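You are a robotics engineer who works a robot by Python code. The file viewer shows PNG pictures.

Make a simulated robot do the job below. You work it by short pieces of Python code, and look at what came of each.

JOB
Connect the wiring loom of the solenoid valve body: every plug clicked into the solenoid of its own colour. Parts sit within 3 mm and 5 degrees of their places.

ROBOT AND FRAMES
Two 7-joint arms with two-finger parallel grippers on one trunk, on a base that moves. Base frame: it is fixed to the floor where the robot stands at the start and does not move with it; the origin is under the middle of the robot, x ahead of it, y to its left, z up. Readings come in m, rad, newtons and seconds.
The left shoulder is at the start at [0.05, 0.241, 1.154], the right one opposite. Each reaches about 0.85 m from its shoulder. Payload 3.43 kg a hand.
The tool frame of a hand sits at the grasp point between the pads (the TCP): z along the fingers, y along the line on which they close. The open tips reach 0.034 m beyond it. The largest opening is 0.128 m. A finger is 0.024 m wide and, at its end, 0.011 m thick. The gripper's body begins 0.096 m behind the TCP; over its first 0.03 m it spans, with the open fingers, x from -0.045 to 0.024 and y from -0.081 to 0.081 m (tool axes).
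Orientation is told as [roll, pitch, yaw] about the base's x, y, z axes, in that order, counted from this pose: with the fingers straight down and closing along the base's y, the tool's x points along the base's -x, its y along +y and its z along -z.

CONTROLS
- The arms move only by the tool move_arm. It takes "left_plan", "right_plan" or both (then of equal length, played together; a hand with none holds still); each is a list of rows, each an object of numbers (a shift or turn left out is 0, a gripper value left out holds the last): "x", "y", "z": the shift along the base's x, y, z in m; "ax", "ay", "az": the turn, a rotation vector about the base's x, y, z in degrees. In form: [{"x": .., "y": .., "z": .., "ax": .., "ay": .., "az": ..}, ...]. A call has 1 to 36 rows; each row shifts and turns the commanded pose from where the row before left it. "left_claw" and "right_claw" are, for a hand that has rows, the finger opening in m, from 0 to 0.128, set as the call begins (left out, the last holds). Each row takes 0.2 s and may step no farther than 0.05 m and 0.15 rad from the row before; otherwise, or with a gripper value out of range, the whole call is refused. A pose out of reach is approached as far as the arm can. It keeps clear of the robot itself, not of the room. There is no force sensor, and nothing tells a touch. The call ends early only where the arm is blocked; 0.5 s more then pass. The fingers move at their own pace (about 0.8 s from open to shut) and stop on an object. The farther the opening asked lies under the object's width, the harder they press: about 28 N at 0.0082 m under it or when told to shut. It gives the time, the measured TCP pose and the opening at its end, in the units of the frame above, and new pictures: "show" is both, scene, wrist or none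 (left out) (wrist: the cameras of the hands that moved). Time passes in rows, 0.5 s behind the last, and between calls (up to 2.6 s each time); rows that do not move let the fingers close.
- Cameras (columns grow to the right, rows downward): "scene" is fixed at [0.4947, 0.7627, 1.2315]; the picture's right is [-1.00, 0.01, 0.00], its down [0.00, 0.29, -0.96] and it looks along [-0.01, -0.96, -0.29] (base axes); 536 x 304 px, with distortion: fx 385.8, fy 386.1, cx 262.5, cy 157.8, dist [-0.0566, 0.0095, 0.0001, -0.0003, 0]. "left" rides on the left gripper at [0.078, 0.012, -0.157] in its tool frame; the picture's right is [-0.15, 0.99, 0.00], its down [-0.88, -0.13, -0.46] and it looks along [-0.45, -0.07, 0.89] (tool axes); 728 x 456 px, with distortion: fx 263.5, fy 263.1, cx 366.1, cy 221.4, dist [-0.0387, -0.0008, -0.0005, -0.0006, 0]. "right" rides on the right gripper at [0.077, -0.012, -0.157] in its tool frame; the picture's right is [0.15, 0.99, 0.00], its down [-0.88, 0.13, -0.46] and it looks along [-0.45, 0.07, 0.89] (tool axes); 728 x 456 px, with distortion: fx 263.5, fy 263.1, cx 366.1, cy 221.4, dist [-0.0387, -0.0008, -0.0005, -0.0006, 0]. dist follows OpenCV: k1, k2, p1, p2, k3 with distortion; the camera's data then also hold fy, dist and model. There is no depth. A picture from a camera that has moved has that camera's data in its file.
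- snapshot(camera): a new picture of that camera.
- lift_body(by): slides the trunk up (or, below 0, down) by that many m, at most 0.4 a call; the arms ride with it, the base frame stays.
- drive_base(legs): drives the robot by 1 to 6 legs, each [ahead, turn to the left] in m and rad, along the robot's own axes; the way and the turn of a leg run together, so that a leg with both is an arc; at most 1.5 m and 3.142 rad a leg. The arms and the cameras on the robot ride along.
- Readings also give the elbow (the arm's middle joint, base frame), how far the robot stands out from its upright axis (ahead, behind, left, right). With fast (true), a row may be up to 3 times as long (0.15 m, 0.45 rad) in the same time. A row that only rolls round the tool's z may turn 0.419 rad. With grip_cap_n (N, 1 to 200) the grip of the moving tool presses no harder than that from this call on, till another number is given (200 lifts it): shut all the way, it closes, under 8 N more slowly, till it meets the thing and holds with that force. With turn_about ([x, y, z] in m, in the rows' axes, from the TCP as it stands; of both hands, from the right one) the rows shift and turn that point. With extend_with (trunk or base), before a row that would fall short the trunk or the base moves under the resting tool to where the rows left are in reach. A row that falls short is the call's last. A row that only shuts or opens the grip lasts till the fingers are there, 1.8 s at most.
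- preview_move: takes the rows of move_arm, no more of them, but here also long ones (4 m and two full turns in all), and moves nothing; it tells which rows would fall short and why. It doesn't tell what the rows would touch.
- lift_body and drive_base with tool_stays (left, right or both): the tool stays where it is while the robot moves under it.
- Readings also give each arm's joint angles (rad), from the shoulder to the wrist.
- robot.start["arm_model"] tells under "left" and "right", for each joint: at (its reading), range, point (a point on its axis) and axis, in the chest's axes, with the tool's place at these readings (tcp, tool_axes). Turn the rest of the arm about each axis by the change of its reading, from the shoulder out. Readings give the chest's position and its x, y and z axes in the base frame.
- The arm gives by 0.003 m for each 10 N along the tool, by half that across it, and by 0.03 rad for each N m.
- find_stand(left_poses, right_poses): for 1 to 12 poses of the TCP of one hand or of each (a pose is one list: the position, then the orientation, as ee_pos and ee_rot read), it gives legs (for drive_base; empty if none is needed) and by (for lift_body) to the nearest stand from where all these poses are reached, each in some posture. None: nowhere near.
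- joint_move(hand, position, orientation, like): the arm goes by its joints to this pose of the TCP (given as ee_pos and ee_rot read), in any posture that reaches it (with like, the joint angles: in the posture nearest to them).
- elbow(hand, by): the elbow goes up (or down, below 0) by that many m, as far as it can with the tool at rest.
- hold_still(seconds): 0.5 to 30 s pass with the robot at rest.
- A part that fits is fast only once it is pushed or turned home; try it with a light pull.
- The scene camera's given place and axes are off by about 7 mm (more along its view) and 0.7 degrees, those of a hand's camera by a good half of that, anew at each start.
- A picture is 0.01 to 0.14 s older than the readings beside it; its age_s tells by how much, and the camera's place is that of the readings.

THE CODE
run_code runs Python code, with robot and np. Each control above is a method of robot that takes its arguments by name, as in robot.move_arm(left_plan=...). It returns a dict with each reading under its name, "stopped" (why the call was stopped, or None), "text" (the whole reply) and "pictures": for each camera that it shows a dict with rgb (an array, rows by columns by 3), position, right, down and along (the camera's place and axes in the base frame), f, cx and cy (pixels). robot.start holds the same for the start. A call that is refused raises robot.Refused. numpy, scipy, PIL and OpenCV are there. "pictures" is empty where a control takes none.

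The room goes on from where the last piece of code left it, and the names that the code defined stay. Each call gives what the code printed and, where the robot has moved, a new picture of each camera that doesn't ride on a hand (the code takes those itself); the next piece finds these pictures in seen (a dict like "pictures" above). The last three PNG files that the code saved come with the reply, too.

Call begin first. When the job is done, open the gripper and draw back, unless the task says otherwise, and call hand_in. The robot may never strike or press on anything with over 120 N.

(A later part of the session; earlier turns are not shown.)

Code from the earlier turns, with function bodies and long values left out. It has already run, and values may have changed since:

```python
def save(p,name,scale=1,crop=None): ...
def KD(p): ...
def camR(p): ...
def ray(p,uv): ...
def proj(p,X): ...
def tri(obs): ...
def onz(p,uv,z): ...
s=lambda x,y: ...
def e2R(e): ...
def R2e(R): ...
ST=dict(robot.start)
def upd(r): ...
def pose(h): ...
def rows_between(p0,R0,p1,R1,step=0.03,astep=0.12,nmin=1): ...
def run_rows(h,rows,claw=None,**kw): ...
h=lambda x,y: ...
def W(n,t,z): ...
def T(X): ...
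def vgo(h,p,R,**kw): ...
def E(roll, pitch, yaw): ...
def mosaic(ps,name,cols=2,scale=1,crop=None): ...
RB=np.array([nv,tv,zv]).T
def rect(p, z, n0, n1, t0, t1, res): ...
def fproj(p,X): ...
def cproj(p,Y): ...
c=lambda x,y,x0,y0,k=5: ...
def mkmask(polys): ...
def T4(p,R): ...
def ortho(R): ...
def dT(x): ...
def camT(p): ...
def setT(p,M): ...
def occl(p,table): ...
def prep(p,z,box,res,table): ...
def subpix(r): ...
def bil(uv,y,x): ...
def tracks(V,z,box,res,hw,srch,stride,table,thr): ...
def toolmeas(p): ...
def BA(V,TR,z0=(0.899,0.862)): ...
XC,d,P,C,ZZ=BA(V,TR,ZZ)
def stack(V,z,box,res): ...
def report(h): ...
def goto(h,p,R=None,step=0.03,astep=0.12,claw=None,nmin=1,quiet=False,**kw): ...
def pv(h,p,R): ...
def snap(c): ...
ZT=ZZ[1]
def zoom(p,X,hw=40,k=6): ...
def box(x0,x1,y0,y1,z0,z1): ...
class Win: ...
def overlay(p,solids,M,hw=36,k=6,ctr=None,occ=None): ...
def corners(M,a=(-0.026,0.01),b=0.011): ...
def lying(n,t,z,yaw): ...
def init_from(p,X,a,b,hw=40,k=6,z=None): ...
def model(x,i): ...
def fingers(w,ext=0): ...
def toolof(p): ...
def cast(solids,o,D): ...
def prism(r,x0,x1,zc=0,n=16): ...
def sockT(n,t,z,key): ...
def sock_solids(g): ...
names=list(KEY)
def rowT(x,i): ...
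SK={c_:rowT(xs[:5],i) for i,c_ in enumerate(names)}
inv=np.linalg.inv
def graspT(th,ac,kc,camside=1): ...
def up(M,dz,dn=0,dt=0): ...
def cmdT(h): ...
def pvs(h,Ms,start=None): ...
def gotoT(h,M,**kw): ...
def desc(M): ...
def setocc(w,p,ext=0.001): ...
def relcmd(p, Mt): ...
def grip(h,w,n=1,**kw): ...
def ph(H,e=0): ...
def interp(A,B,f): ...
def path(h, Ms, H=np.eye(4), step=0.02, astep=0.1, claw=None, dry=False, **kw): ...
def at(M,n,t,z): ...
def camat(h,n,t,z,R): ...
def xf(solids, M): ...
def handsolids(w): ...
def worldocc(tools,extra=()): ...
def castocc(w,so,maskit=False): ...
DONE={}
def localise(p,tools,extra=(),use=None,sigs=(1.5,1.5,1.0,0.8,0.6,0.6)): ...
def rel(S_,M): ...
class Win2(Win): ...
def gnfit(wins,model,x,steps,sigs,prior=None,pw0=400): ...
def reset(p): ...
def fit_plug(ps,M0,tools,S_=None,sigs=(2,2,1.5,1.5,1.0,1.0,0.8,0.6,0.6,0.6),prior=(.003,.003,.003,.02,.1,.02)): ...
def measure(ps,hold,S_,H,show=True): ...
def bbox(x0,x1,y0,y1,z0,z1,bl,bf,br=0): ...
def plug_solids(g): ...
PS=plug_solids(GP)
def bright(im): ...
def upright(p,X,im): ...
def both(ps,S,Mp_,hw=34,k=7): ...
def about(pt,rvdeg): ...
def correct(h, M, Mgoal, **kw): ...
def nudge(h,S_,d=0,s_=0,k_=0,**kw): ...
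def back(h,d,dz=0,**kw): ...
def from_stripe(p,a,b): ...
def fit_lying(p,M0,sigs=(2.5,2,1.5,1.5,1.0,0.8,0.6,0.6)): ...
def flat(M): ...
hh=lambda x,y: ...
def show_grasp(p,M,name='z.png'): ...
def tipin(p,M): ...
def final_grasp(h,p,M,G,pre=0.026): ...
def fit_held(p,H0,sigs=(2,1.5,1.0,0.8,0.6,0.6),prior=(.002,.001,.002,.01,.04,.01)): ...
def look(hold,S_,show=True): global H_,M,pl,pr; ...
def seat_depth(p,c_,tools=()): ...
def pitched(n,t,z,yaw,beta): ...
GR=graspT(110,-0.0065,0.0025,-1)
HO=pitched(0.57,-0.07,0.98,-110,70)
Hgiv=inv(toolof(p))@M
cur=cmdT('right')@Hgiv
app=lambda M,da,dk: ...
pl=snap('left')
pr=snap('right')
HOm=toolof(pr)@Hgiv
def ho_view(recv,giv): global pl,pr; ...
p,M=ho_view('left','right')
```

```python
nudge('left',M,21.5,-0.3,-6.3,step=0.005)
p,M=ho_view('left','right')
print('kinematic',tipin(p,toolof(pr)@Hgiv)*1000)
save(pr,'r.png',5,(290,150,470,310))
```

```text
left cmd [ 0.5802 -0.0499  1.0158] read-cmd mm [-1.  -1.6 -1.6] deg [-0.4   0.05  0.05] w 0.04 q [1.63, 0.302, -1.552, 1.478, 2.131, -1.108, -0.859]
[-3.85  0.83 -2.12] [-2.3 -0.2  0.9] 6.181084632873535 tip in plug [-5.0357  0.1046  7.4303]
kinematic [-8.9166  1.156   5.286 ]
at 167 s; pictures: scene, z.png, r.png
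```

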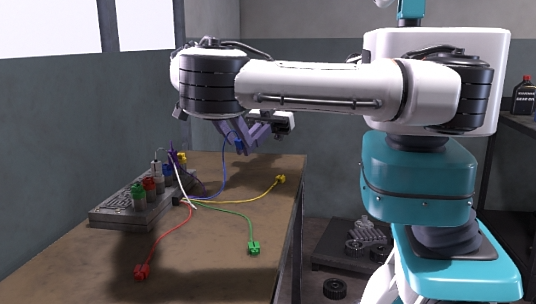

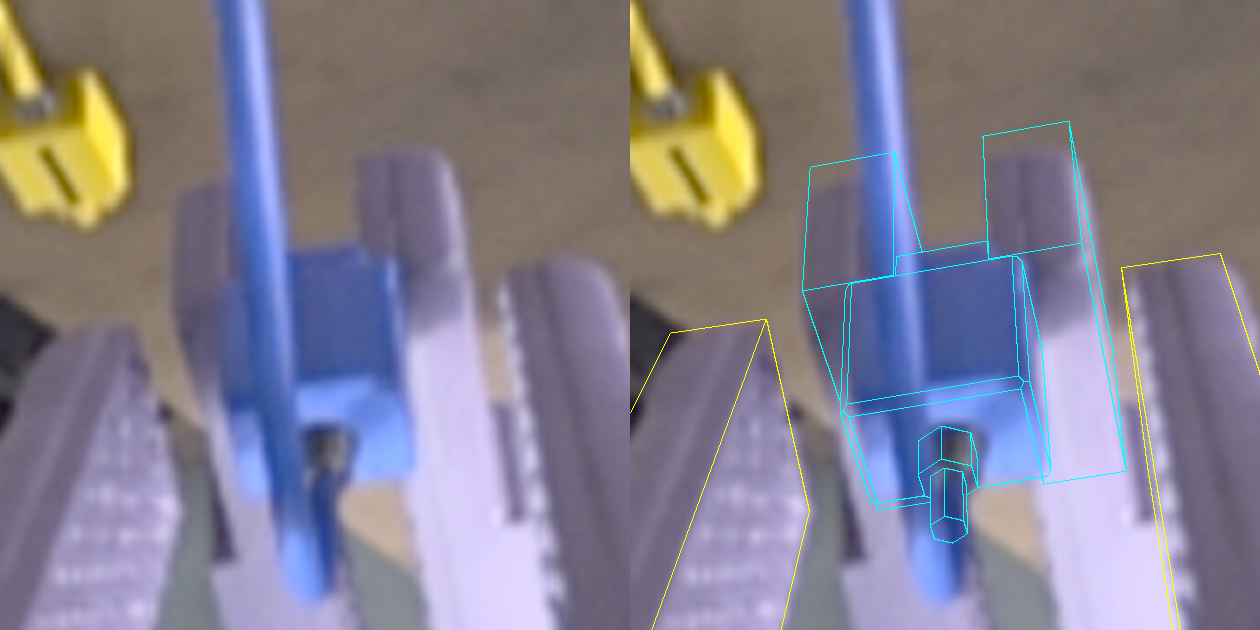

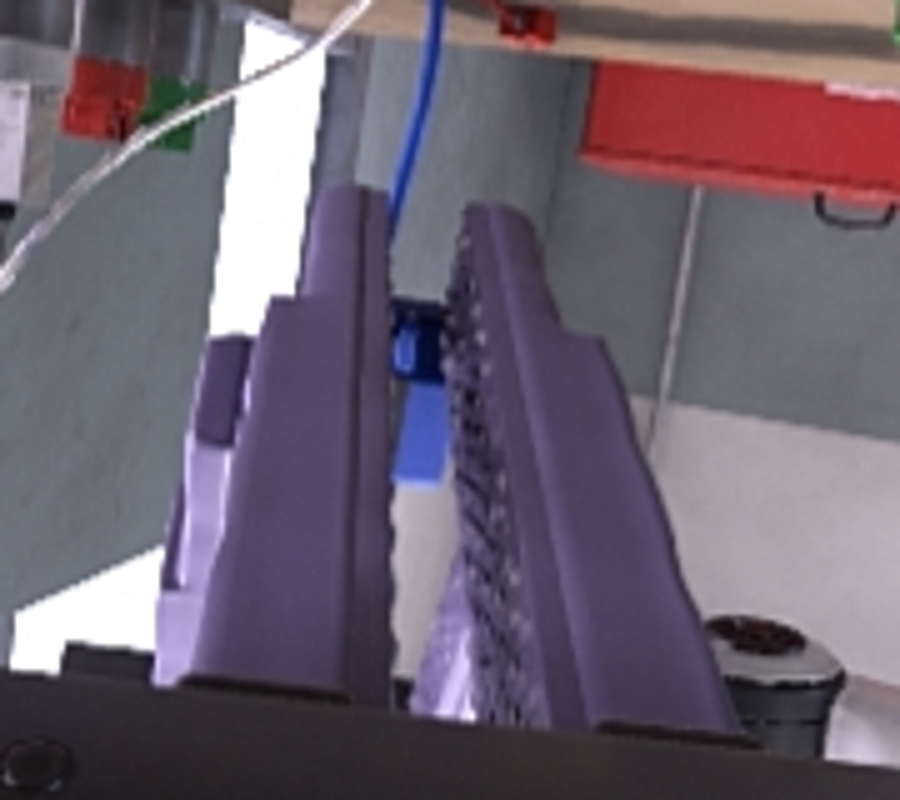

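```python
def cross_view(recv,giv):
    P_={'left':pl,'right':pr};p=P_[recv];q=P_[giv];Mq=toolof(q)@Hgiv;c_=(Mq@[-0.012,0,0,1])[:3]
    z0=zoom(q,c_,60,6);ov=overlay(q,PS,Mq,hw=60,k=6,ctr=c_,occ=[([s_ for s_ in [box(-0.012,0.012,p['w']/2,p['w']/2+0.0105,0,0.034),box(-0.012,0.012,-p['w']/2-0.0105,-p['w']/2,0,0.034)]],toolof(p),(255,255,0))])
    m=(ov!=z0).any(2);z1=bright(z0);z2=z1.copy();z2[m]=ov[m];mosaic([z1,z2],'z2.png',2)
    print('mm per zoom px',np.linalg.norm(c_-q['position'])/263/6*1000)
cross_view('left','right')
```

```text
mm per zoom px 0.13972075462211475
at 167 s; pictures: z2.png
```

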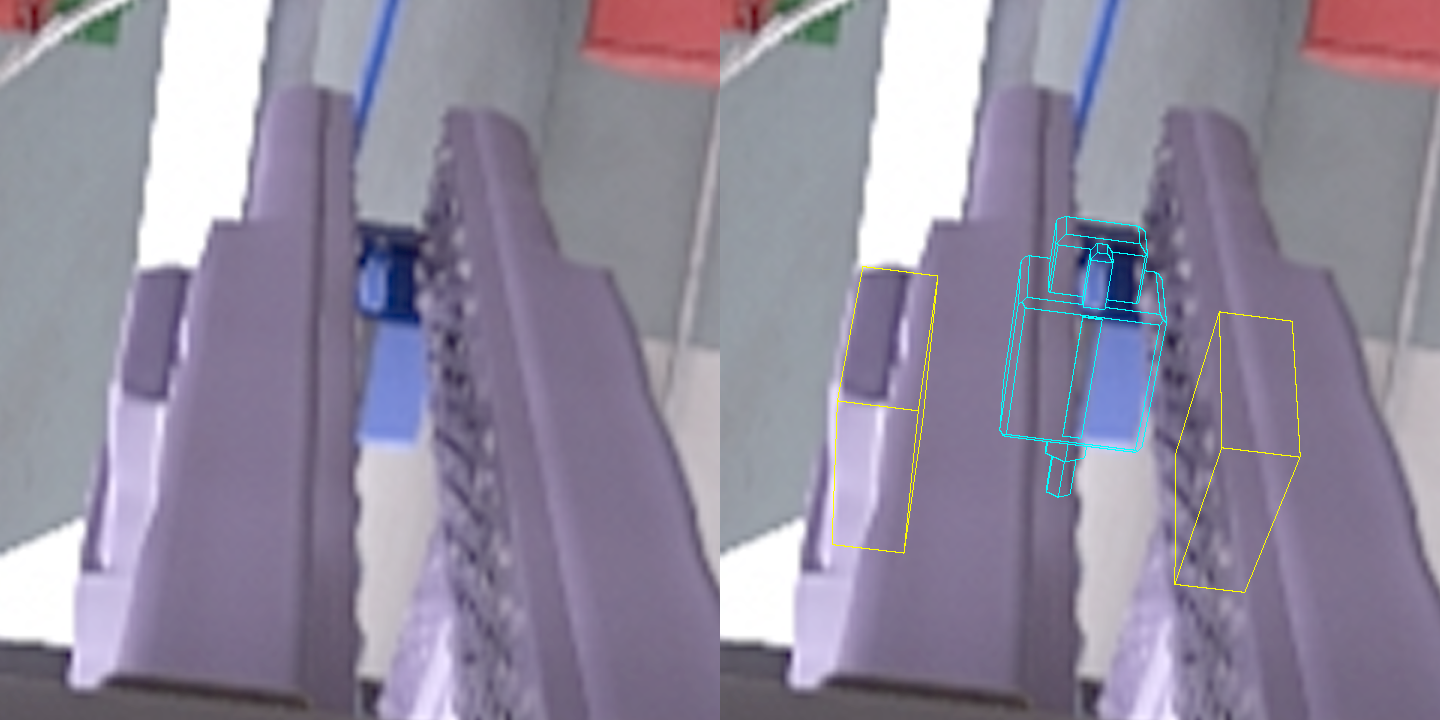

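```python
nudge('left',M,2,-0.3,-1,step=0.002)
grip('left',0.026,2);grip('left',0.0,5)
assert 0.016<ST['left_width']<0.021
grip('right',0.03,3)
cur=cmdT('right');Mq=cur@Hgiv
path('right',[T4(cur[:3,3]+Mq[:3,:3]@[0.006,0,0.012],cur[:3,:3]),T4(cur[:3,3]+Mq[:3,:3]@[0.0,0,0.08],cur[:3,:3])],step=0.012)
pl=snap('left');pr=snap('right');save(pl,'l.png',2)
Hg=inv(graspT(110,-0.007,0.0025,-1))
tools=[(toolof(pl),pl['w']),(toolof(pr),pr['w'])]
Hg=fit_held(pl,Hg,prior=(.002,.001,.002,.01,.08,.01));show_grasp(pl,toolof(pl)@Hg);save(pr,'r.png',2)
```

```text
left cmd [ 0.58   -0.0496  1.0136] read-cmd mm [-0.5 -0.1 -1.2] deg [-0.43 -0.04  0.13] w 0.04 q [1.627, 0.307, -1.552, 1.484, 2.128, -1.107, -0.86]
left width 0.0261
left width 0.0179
right width 0.0298
right cmd [ 0.5339 -0.1708  1.0038] read-cmd mm [ 0.5  0.3 -0.2] deg [-0.07 -0.24 -0.17] w 0.0298 q [1.325, 1.648, -1.585, 2.14, 2.747, -0.688, -1.513]
held: tip in plug [-6.81 -0.05  3.54] theta 111.7 tool y in plug [-0.002   1.      0.0081] e 7.6
at 174 s; pictures: scene, l.png, z.png, r.png
```

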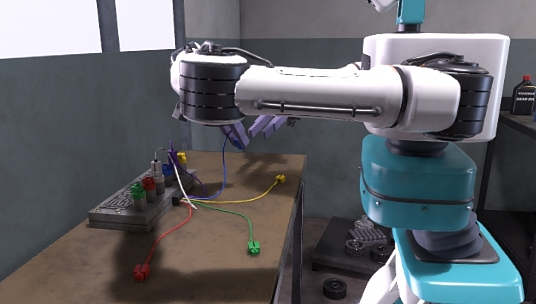

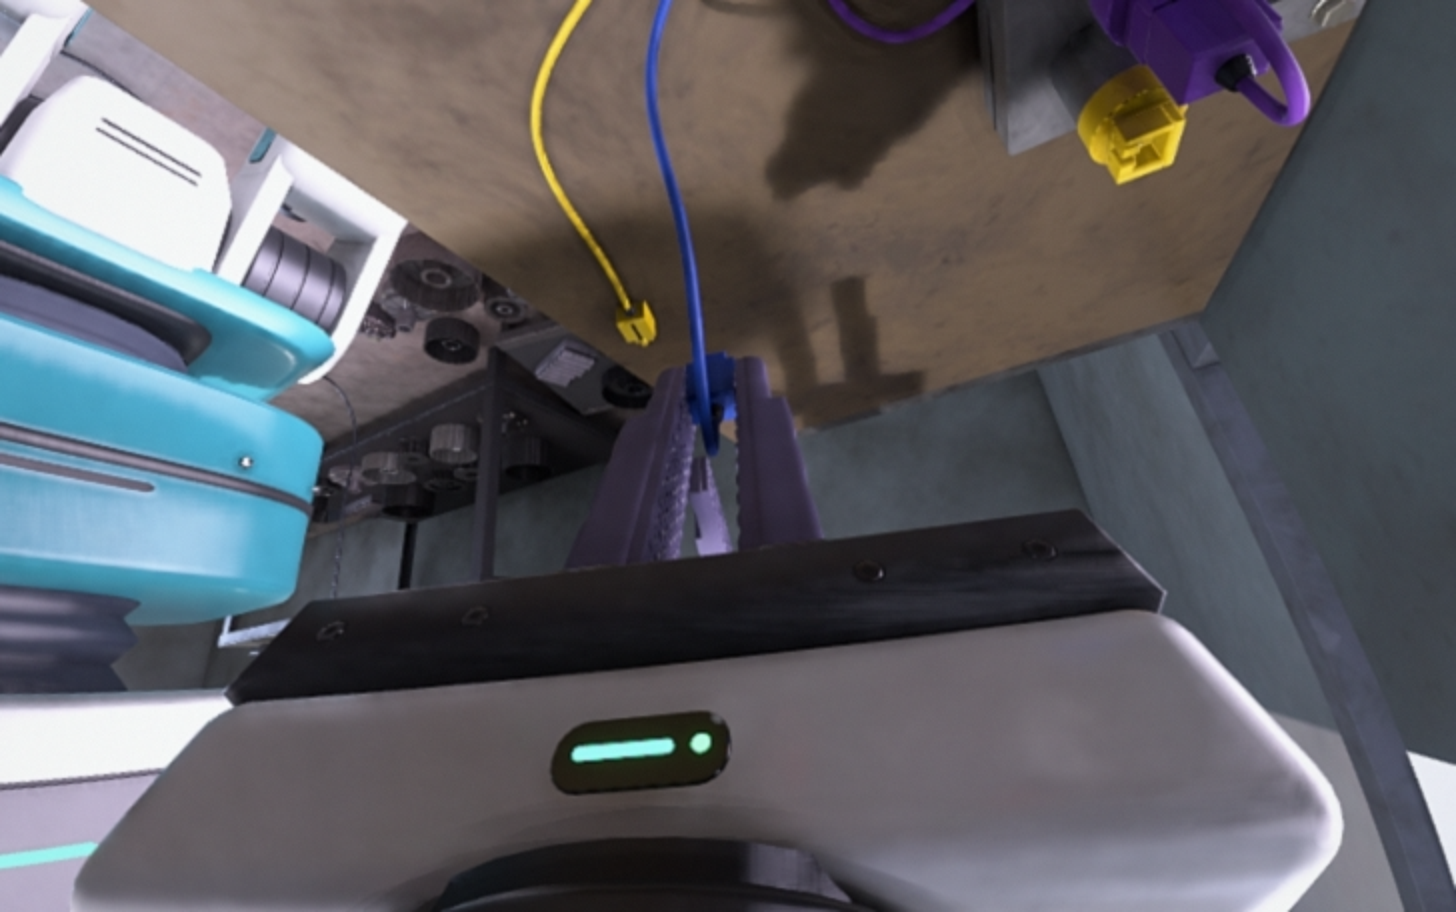

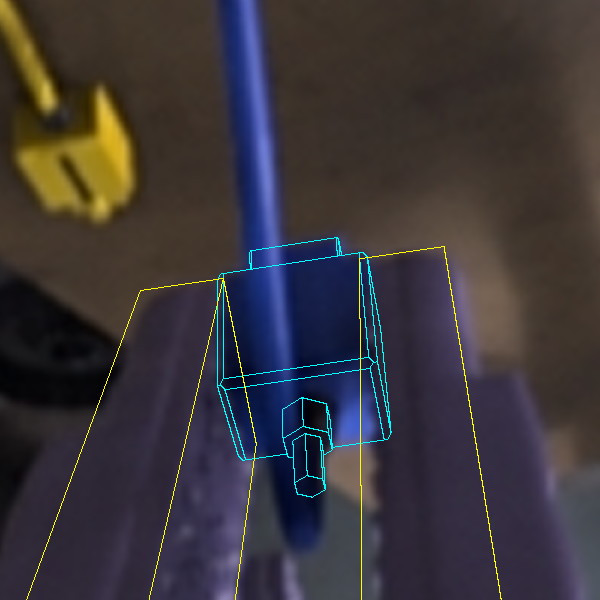

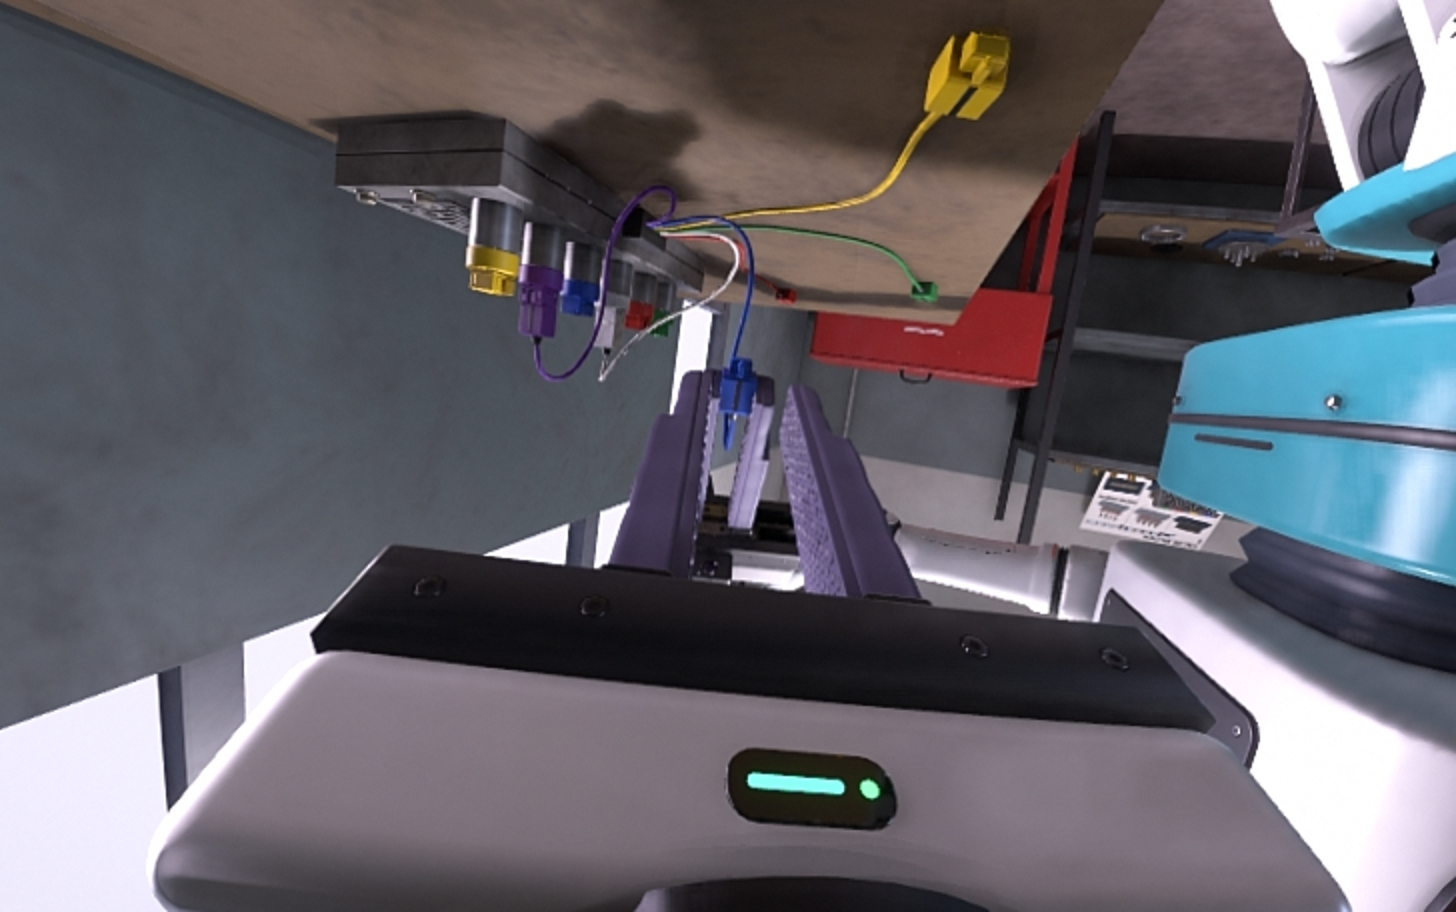

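```python
S=SK['blue'];Hg=inv(graspT(111,-0.007,0.003,-1))
path('right',[up(cmdT('right'),0.06,0,-0.06)],step=0.03)
cur=cmdT('left')@Hg
path('left',[at(interp(cur,S,0.5),0.60,-0.03,0.995),at(S,0.65,0.018,1.01)],Hg,step=0.015)
pl=snap('left');pr=snap('right');save(pl,'l.png',2);save(pr,'r.png',2)
```

```text
right cmd [ 0.5339 -0.2308  1.0638] read-cmd mm [ 1.3 -2.2 -2. ] deg [-0.13 -0.07 -0.14] w 0.0298 q [1.424, 1.742, -1.461, 2.016, 2.754, -0.967, -1.375]
left cmd [0.6408 0.0179 1.0487] read-cmd mm [-1.3 -0.4 -1.7] deg [ 0.48 -0.25  0.21] w 0.0179 q [2.231, 0.058, -1.979, 1.541, 1.888, -1.215, 1.372]
at 179 s; pictures: scene, l.png, r.png
```

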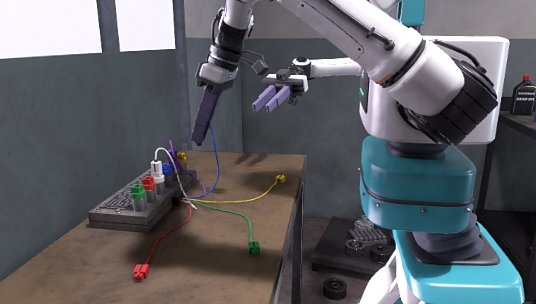

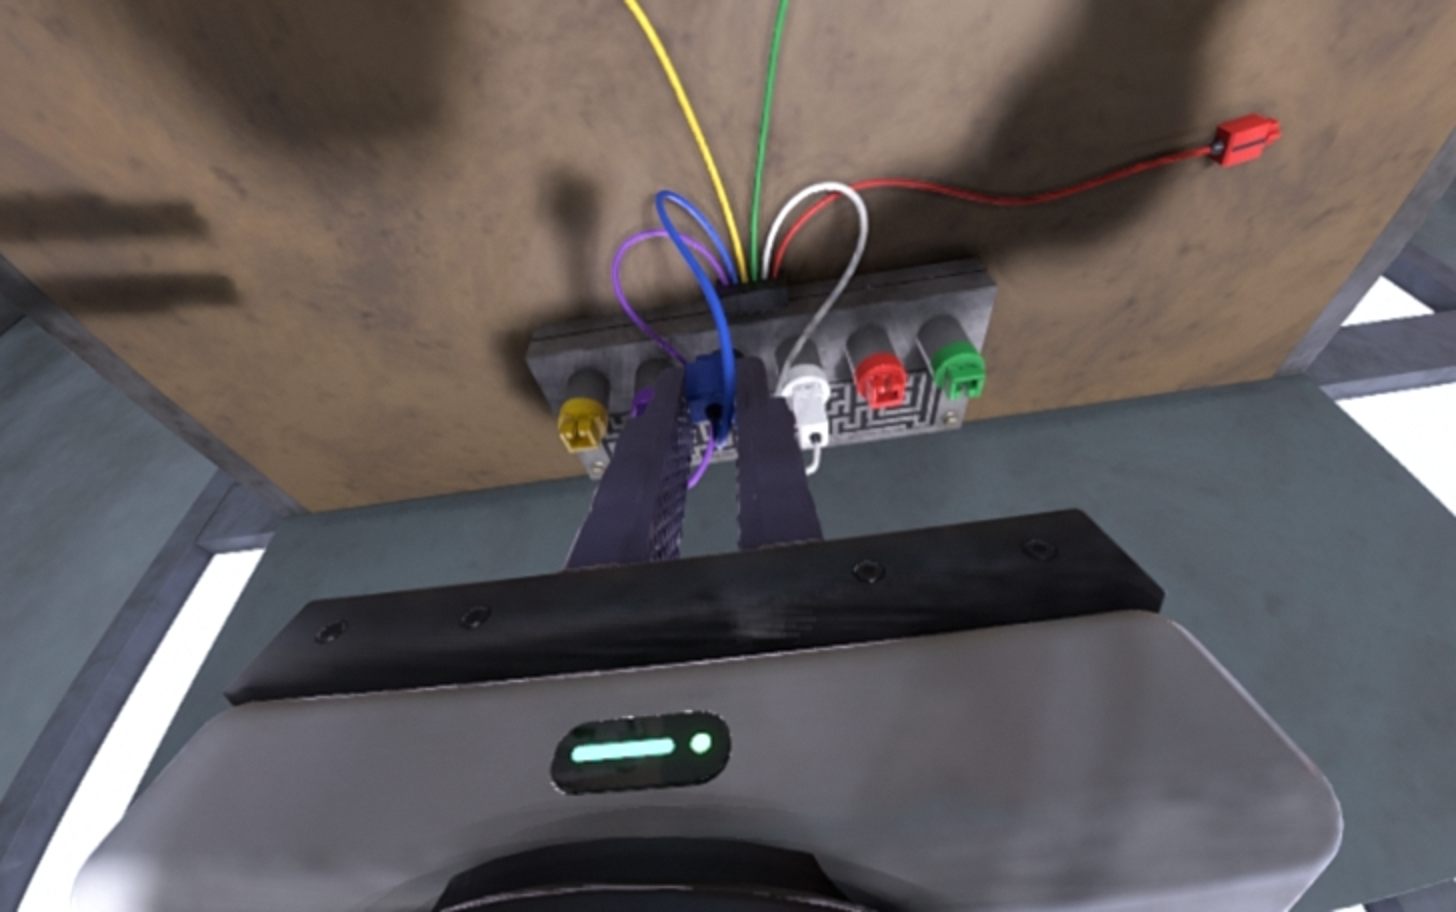

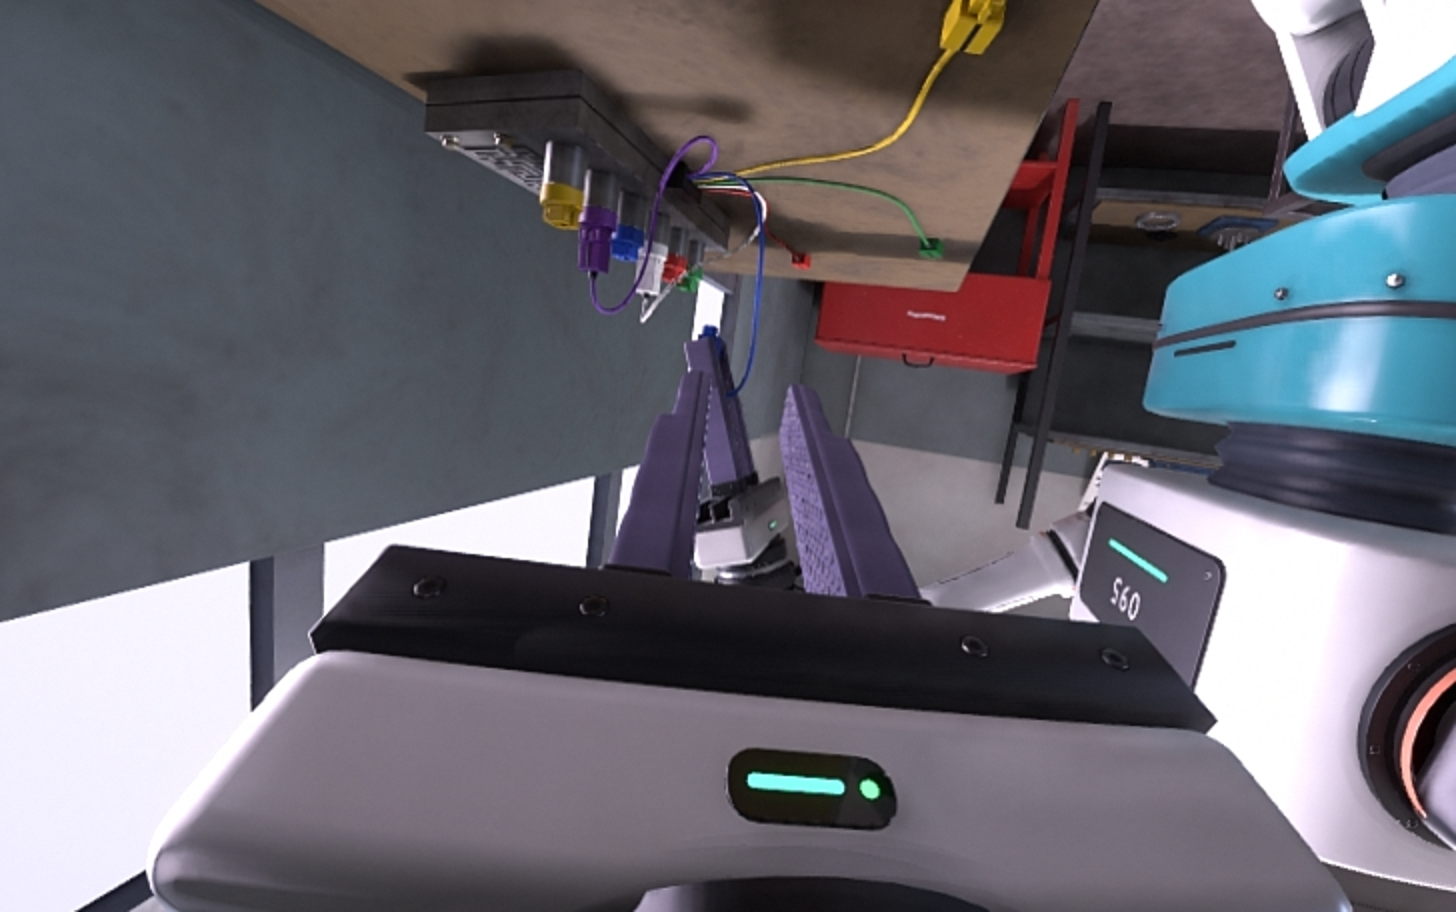

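```python
from scipy.spatial import cKDTree
def boxpts(x0,x1,y0,y1,z0,z1,d=0.006):
    g=[np.linspace(a,b,max(2,int((b-a)/d)+1)) for a,b in((x0,x1),(y0,y1),(z0,z1))]
    return np.stack(np.meshgrid(*g),-1).reshape(-1,3)
def handpts(h,M,w):
    c=XC[h][:3,3]
    P_=np.vstack([boxpts(-.012,.012,w/2,w/2+.011,0,.034),boxpts(-.012,.012,-w/2-.011,-w/2,0,.034),boxpts(-.013,.013,w/2,w/2+.02,-.096,0),boxpts(-.013,.013,-w/2-.02,-w/2,-.096,0),
        boxpts(-.047,.03,-.085,.085,-.165,-.096,.01),boxpts(-.045,.045,-.045,.045,-.28,-.165,.012),boxpts(c[0]-.025,c[0]+.03,c[1]-.022,c[1]+.022,c[2]-.045,c[2]+.012)])
    return P_@M[:3,:3].T+M[:3,3]
def envpts():
    P_=[boxpts(0.705,0.835,-0.105,0.19,0.88,0.90,.01)]
    for c_ in names:
        q=T(SK[c_][:3,3]);P_.append(boxpts(q[0]-.014,q[0]+.014,q[1]-.014,q[1]+.014,0.9,0.942));P_.append(boxpts(q[0]-.009,q[0]+.009,q[1]-.009,q[1]+.009,0.94,0.98 if c_ in DONE else 0.951))
    return np.vstack(P_)@RB.T
def clear(h,M,w,other=None):
    P_=handpts(h,M,w);q=T(P_)
    s_='%s: env %.0f table %.0f wall %.0f'%(h,cKDTree(envpts()).query(P_)[0].min()*1000,(q[:,2].min()-ZT)*1000,(0.875-q[:,0].max())*1000)
    for Mo,wo in other or []: s_+=' other %.0f'%(cKDTree(handpts('left' if h=='right' else 'right',Mo,wo)).query(P_)[0].min()*1000)
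    print(s_)
Mv=camat('right',0.585,-0.20,0.995,E(0,-75,30));print(T(Mv[:3,3]))
clear('right',Mv,0,[(up(S,dz,dn)@inv(Hg),0.03) for dz,dn in((0,0),(0.06,0),(0.06,-0.08))])
clear('left',S@inv(Hg),0.03)
path('right',[up(Mv,0.03,-0.02,-0.04),Mv],claw=0.0,step=0.025)
path('left',[at(S,0.70,0.018,1.02),up(S,0.062)],Hg,step=0.012)
pl=snap('left');pr=snap('right');save(pl,'l.png',3,(200,60,520,300));save(pr,'r.png',2)
```

```text
[ 0.7311 -0.0965  1.0315]
right: env 46 table 99 wall 107 other 26 other 47 other 22
left: env 6 table 90 wall 123
right cmd [ 0.7311 -0.0965  1.0315] read-cmd mm [-0.7 -0.6 -0.3] deg [-0.4  -0.17 -0.09] w 0.0003 q [1.108, 1.04, -1.225, 2.086, 0.379, -0.572, 1.005]
left cmd [0.728  0.0178 1.0514] read-cmd mm [-0.8 -1.4 -0.7] deg [ 0.43 -0.31 -0.04] w 0.0179 q [2.086, -0.035, -1.988, 1.127, 1.888, -1.269, 1.086]
at 185 s; pictures: scene, l.png, r.png
```

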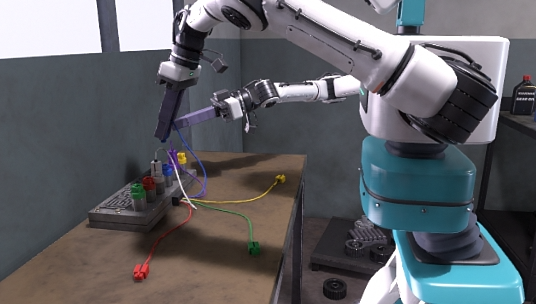

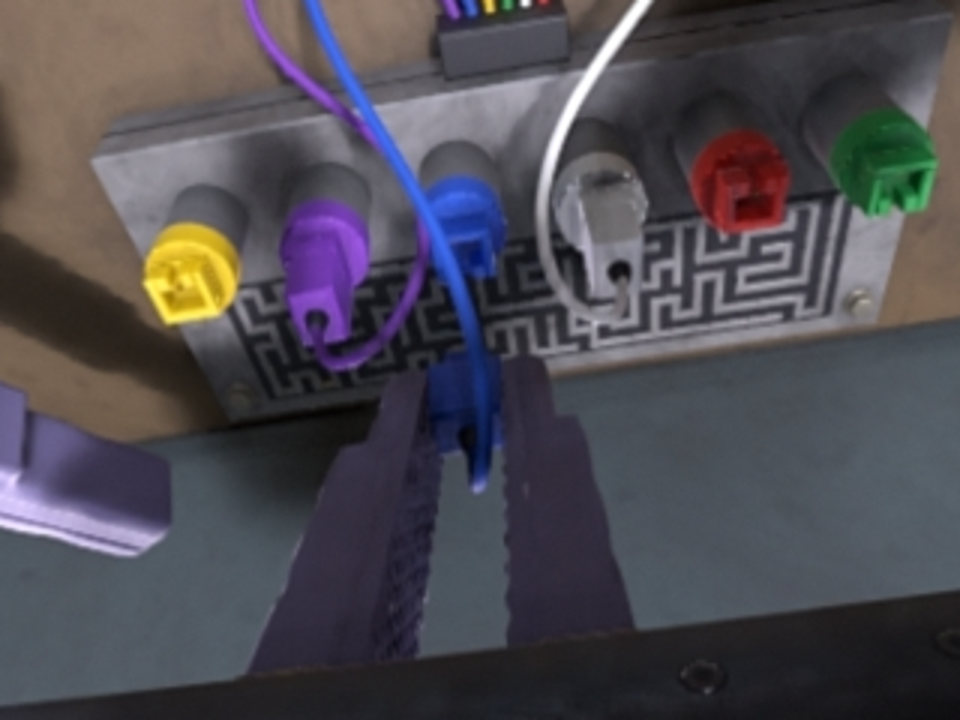

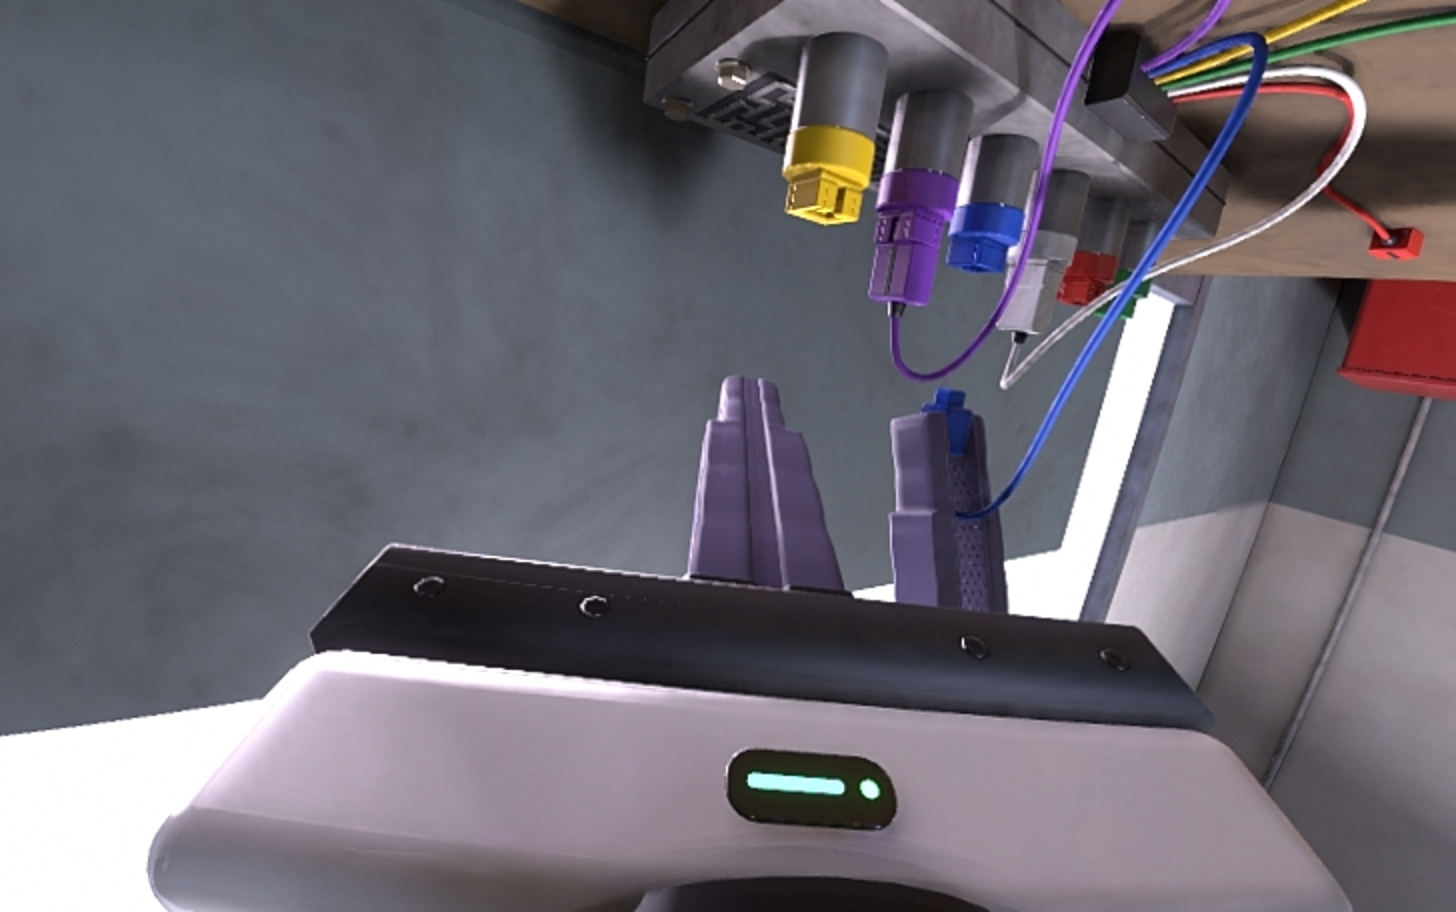

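```python
M=fit_plug([pr,pl],toolof(pl)@Hg,[(toolof(pl),pl['w']),(toolof(pr),pr['w'])]);ph(inv(toolof(pl))@M)
path('left',[up(S,0.015)],Hg,step=0.006)
look('left',S);save(pr,'r.png',3,(350,40,680,280));save(pl,'l.png',3,(200,60,520,300))
```

```text
plug fit [-0.74  0.82 -0.85] [ 0.62 -0.76 -0.46] 6.2
held: tip in plug [-6.2  -0.83  3.94] theta 110.2 tool y in plug [-0.008   0.9999 -0.0108] e 0
left cmd [0.728  0.0178 1.0044] read-cmd mm [-2.4 -1.6  0. ] deg [ 0.32 -0.31 -0.08] w 0.0179 q [2.033, -0.031, -2.044, 1.192, 1.847, -1.178, 1.15]
right loc 5 [-2.15 -3.31 -0.04] [-0.11  0.16 -0.07] 7.2
left loc 6 [-0.9  -0.9   0.63] [-0.17  0.19  0.11] 5.2
plug fit [-1.62  0.72 -1.15] [-1.22  1.67 -1.03] 6.6
nose tip in socket frame mm (depth,side,key): [-6.83  0.29 -1.72]  root [-15.11   0.35  -1.54]  rot deg (about a,s,k) [-1.05  1.26 -0.45]
held: tip in plug [-5.48 -0.9   3.98] theta 112.7 tool y in plug [-0.0182  0.9996  0.0211] e 0
at 187 s; pictures: scene, z.png, r.png, l.png
```

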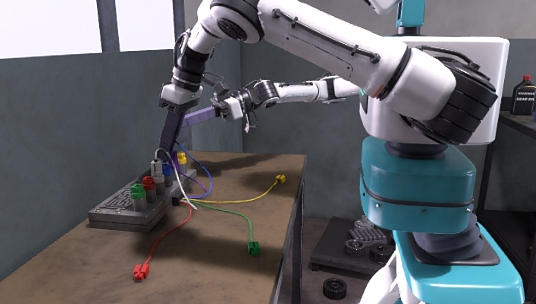

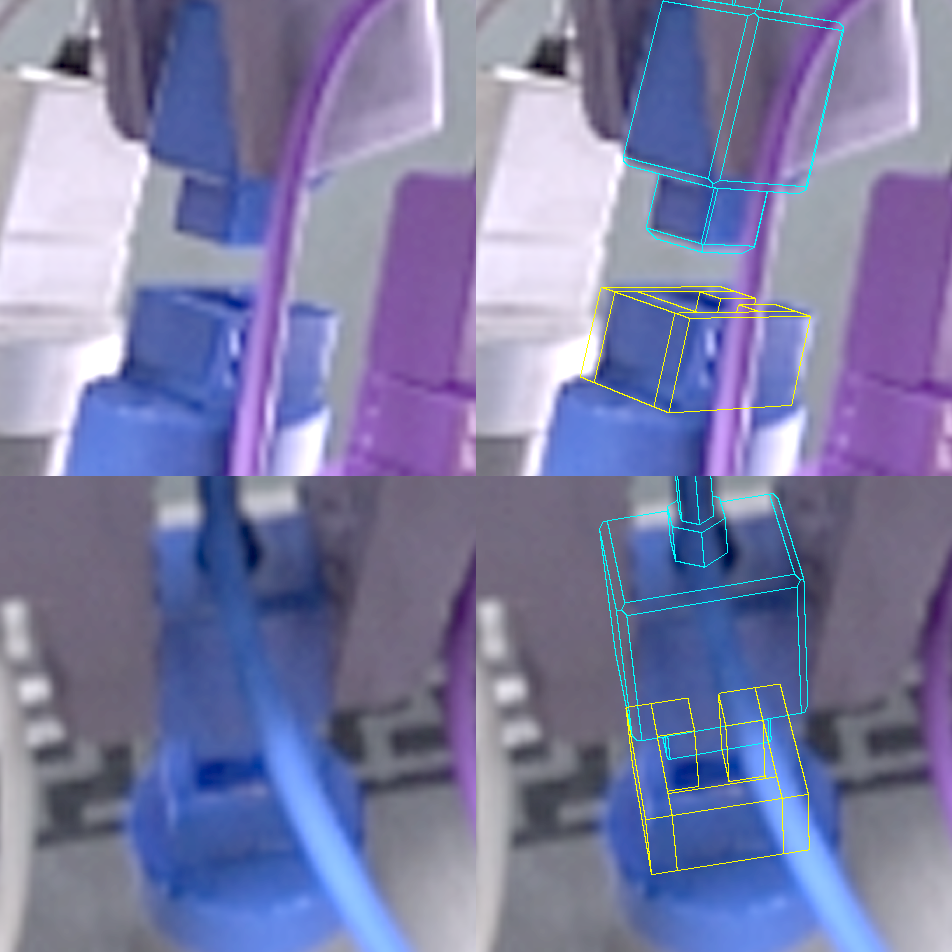

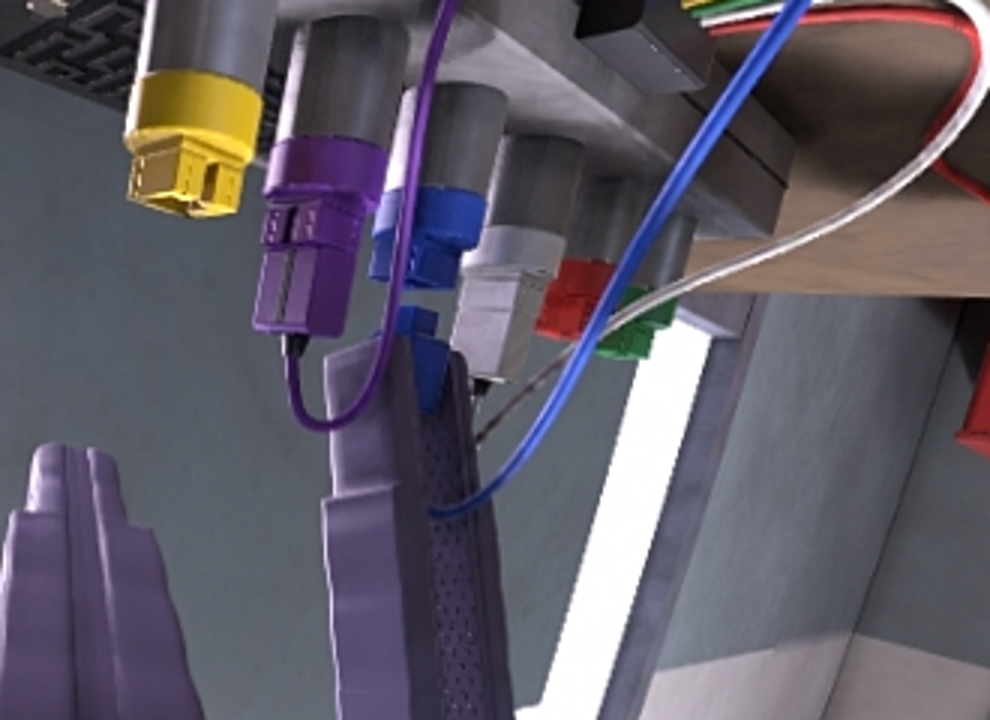

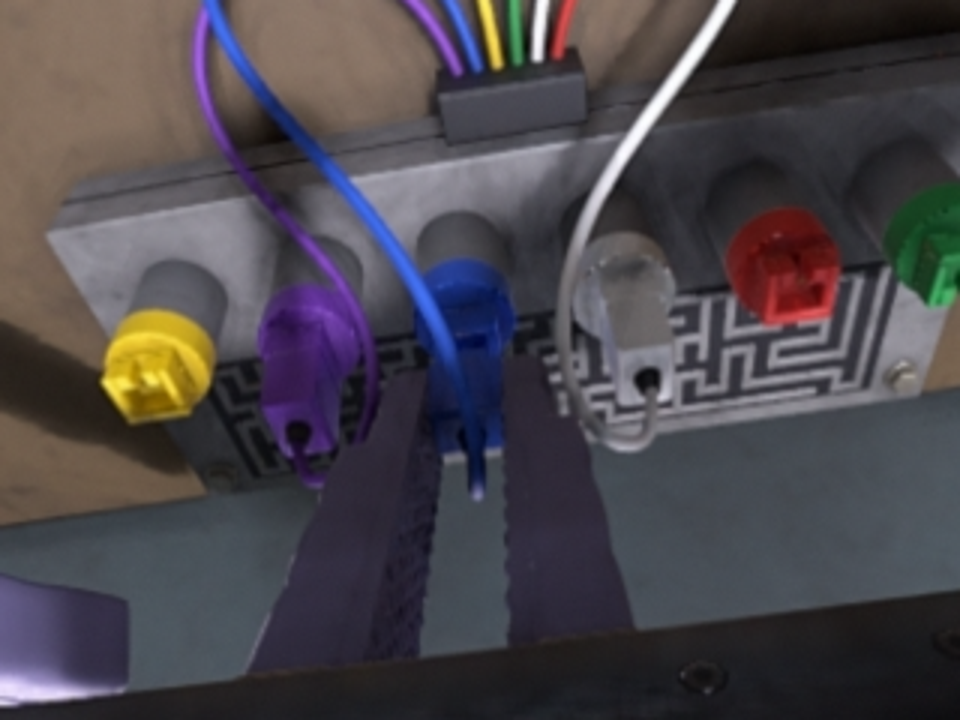

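```python
Hg=inv(graspT(111,-0.0062,0.004,-1))@dT([0,0.0008,0,0,0,0])
nudge('left',S,0,-0.3,1.9)
nudge('left',S,4.5,0,0,step=0.0015)
look('left',S)
```

```text
left cmd [0.7299 0.0175 1.0044] read-cmd mm [-1.5 -0.5 -1.5] deg [ 0.43 -0.31  0.08] w 0.0179 q [2.03, -0.037, -2.042, 1.178, 1.848, -1.182, 1.141]
left cmd [0.7299 0.0175 0.9999] read-cmd mm [-1.4 -0.8 -2.2] deg [ 0.43 -0.31 -0.04] w 0.0179 q [2.023, -0.037, -2.046, 1.18, 1.84, -1.175, 1.147]
right loc 5 [-1.69 -3.06 -0.12] [-0.12  0.17 -0.21] 7.3
left loc 6 [-1.24  0.12 -0.07] [-0.09  0.22  0.14] 5.3
plug fit [-0.39 -0.05 -0.19] [-0.37  5.04 -0.54] 6.3
nose tip in socket frame mm (depth,side,key): [-2.48 -0.3   0.07]  root [-10.74  -0.31   0.73]  rot deg (about a,s,k) [-0.18  4.55  0.06]
held: tip in plug [-6.15 -0.83  3.66] theta 116.0 tool y in plug [-0.0097  0.9999  0.006 ] e 0
at 188 s; pictures: scene, z.png
```

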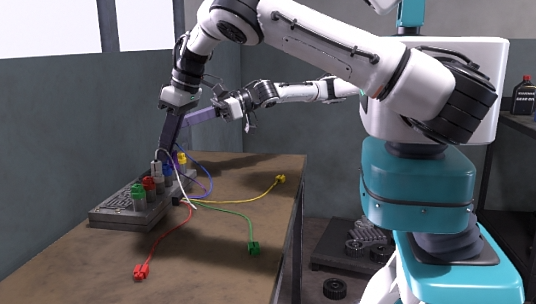

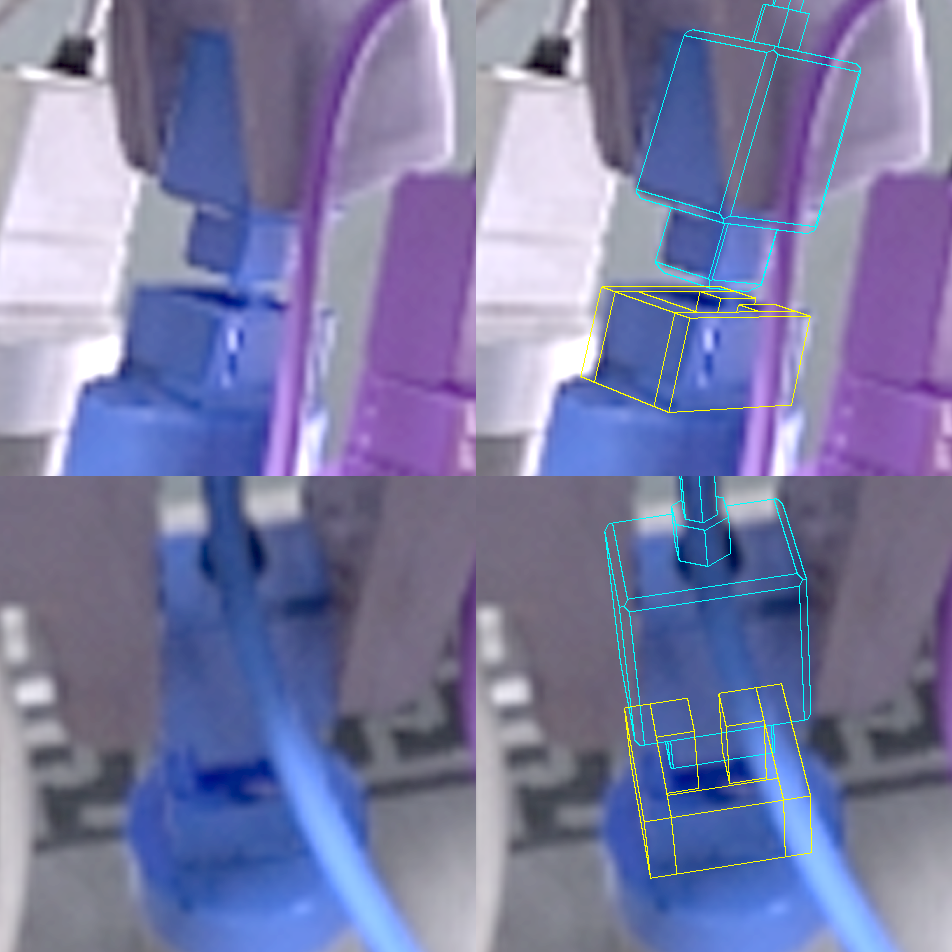

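```python
Hg=inv(graspT(110,-0.0062,0.004,-1))@dT([0,0.0008,0,0,0,0])
_fp=fit_plug
def fit_plug(ps,M0,tools,S_=None,**kw):
    return _fp(ps,M0,tools,S_,**{'prior':PRI,**kw})
PRI=(.002,.001,.002,.004,.008,.004)
nudge('left',S,0.5,0.2,0.1)
nudge('left',S,6.5,0,0,step=0.0015)
look('left',S)
```

```text
left cmd [0.73   0.0177 0.9994] read-cmd mm [-1.4 -0.9 -1.7] deg [ 0.43 -0.31 -0.04] w 0.0179 q [2.023, -0.037, -2.046, 1.18, 1.841, -1.175, 1.147]
left cmd [0.73   0.0177 0.9929] read-cmd mm [-1.8 -0.7  1.2] deg [ 0.38 -0.54 -0.06] w 0.0179 q [2.016, -0.035, -2.049, 1.187, 1.829, -1.166, 1.155]
right loc 5 [-1.62 -3.01 -0.22] [-0.21  0.1  -0.3 ] 7.9
left loc 6 [-0.94 -0.04 -0.07] [-0.04  0.18  0.14] 5.1
plug fit [-1.44  0.6  -1.27] [-0.04  0.22 -0.13] 6.5
nose tip in socket frame mm (depth,side,key): [ 0.85  0.73 -0.24]  root [-7.43  0.68 -0.45]  rot deg (about a,s,k) [ 0.2  -1.45  0.37]
held: tip in plug [-4.77 -1.41  5.25] theta 110.2 tool y in plug [-0.0023  1.      0.0006] e 0
at 190 s; pictures: scene, z.png
```

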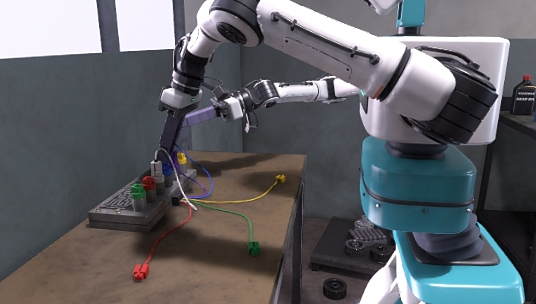

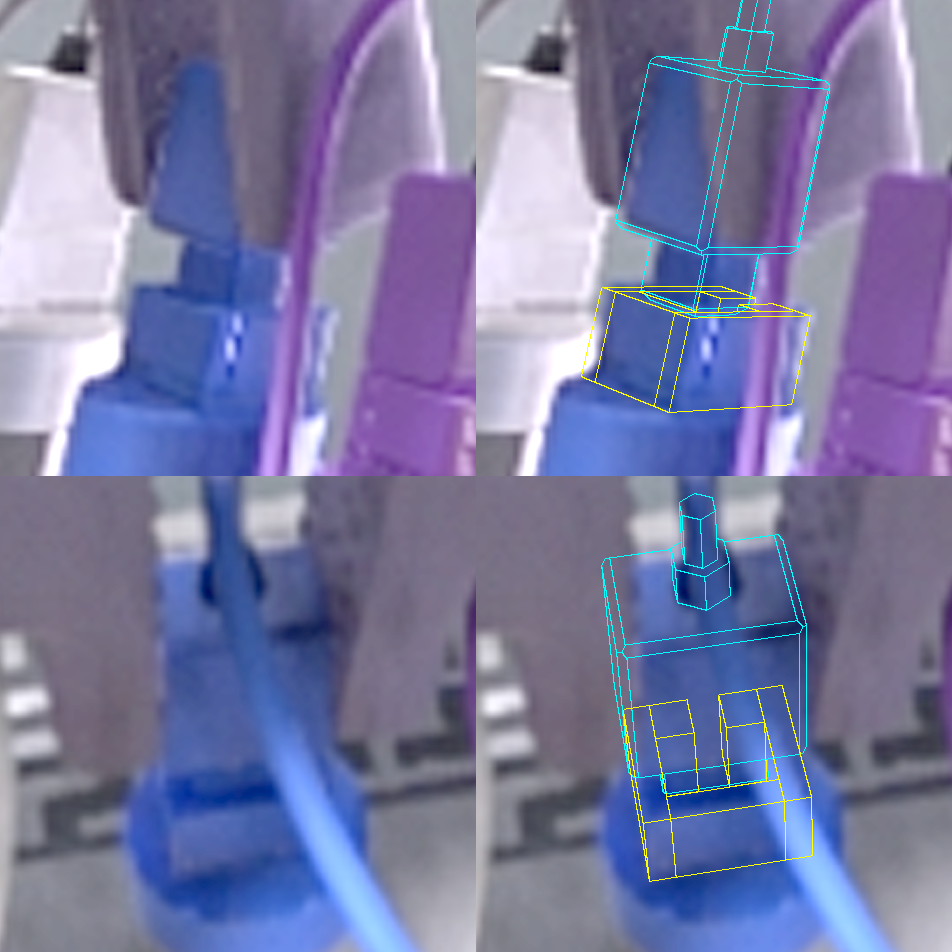

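```python
nudge('left',S,0,0,-0.7)
nudge('left',S,4,0,-0.2)
look('left',S)
```

```text
left cmd [0.7293 0.0177 0.9929] read-cmd mm [-1.2 -0.8  1.1] deg [ 0.32 -0.48 -0.08] w 0.0179 q [2.018, -0.035, -2.049, 1.192, 1.827, -1.164, 1.159]
left cmd [0.7291 0.0177 0.9889] read-cmd mm [-0.4 -0.8  4.3] deg [ 0.38 -0.83  0.06] w 0.0179 q [2.016, -0.033, -2.051, 1.197, 1.82, -1.159, 1.168]
right loc 5 [-1.3  -2.7  -0.48] [-0.17  0.18 -0.2 ] 7.4
left loc 6 [-0.84 -0.14  0.36] [-0.05  0.1   0.11] 5.2
plug fit [-1.97  0.53 -1.08] [-0.01 -0.13 -0.05] 6.2
nose tip in socket frame mm (depth,side,key): [1.76 0.57 0.1 ]  root [-6.52  0.51 -0.19]  rot deg (about a,s,k) [ 0.06 -2.03  0.4 ]
held: tip in plug [-4.21 -1.33  5.09] theta 109.9 tool y in plug [-0.0009  1.      0.0001] e 0
at 191 s; pictures: scene, z.png
```

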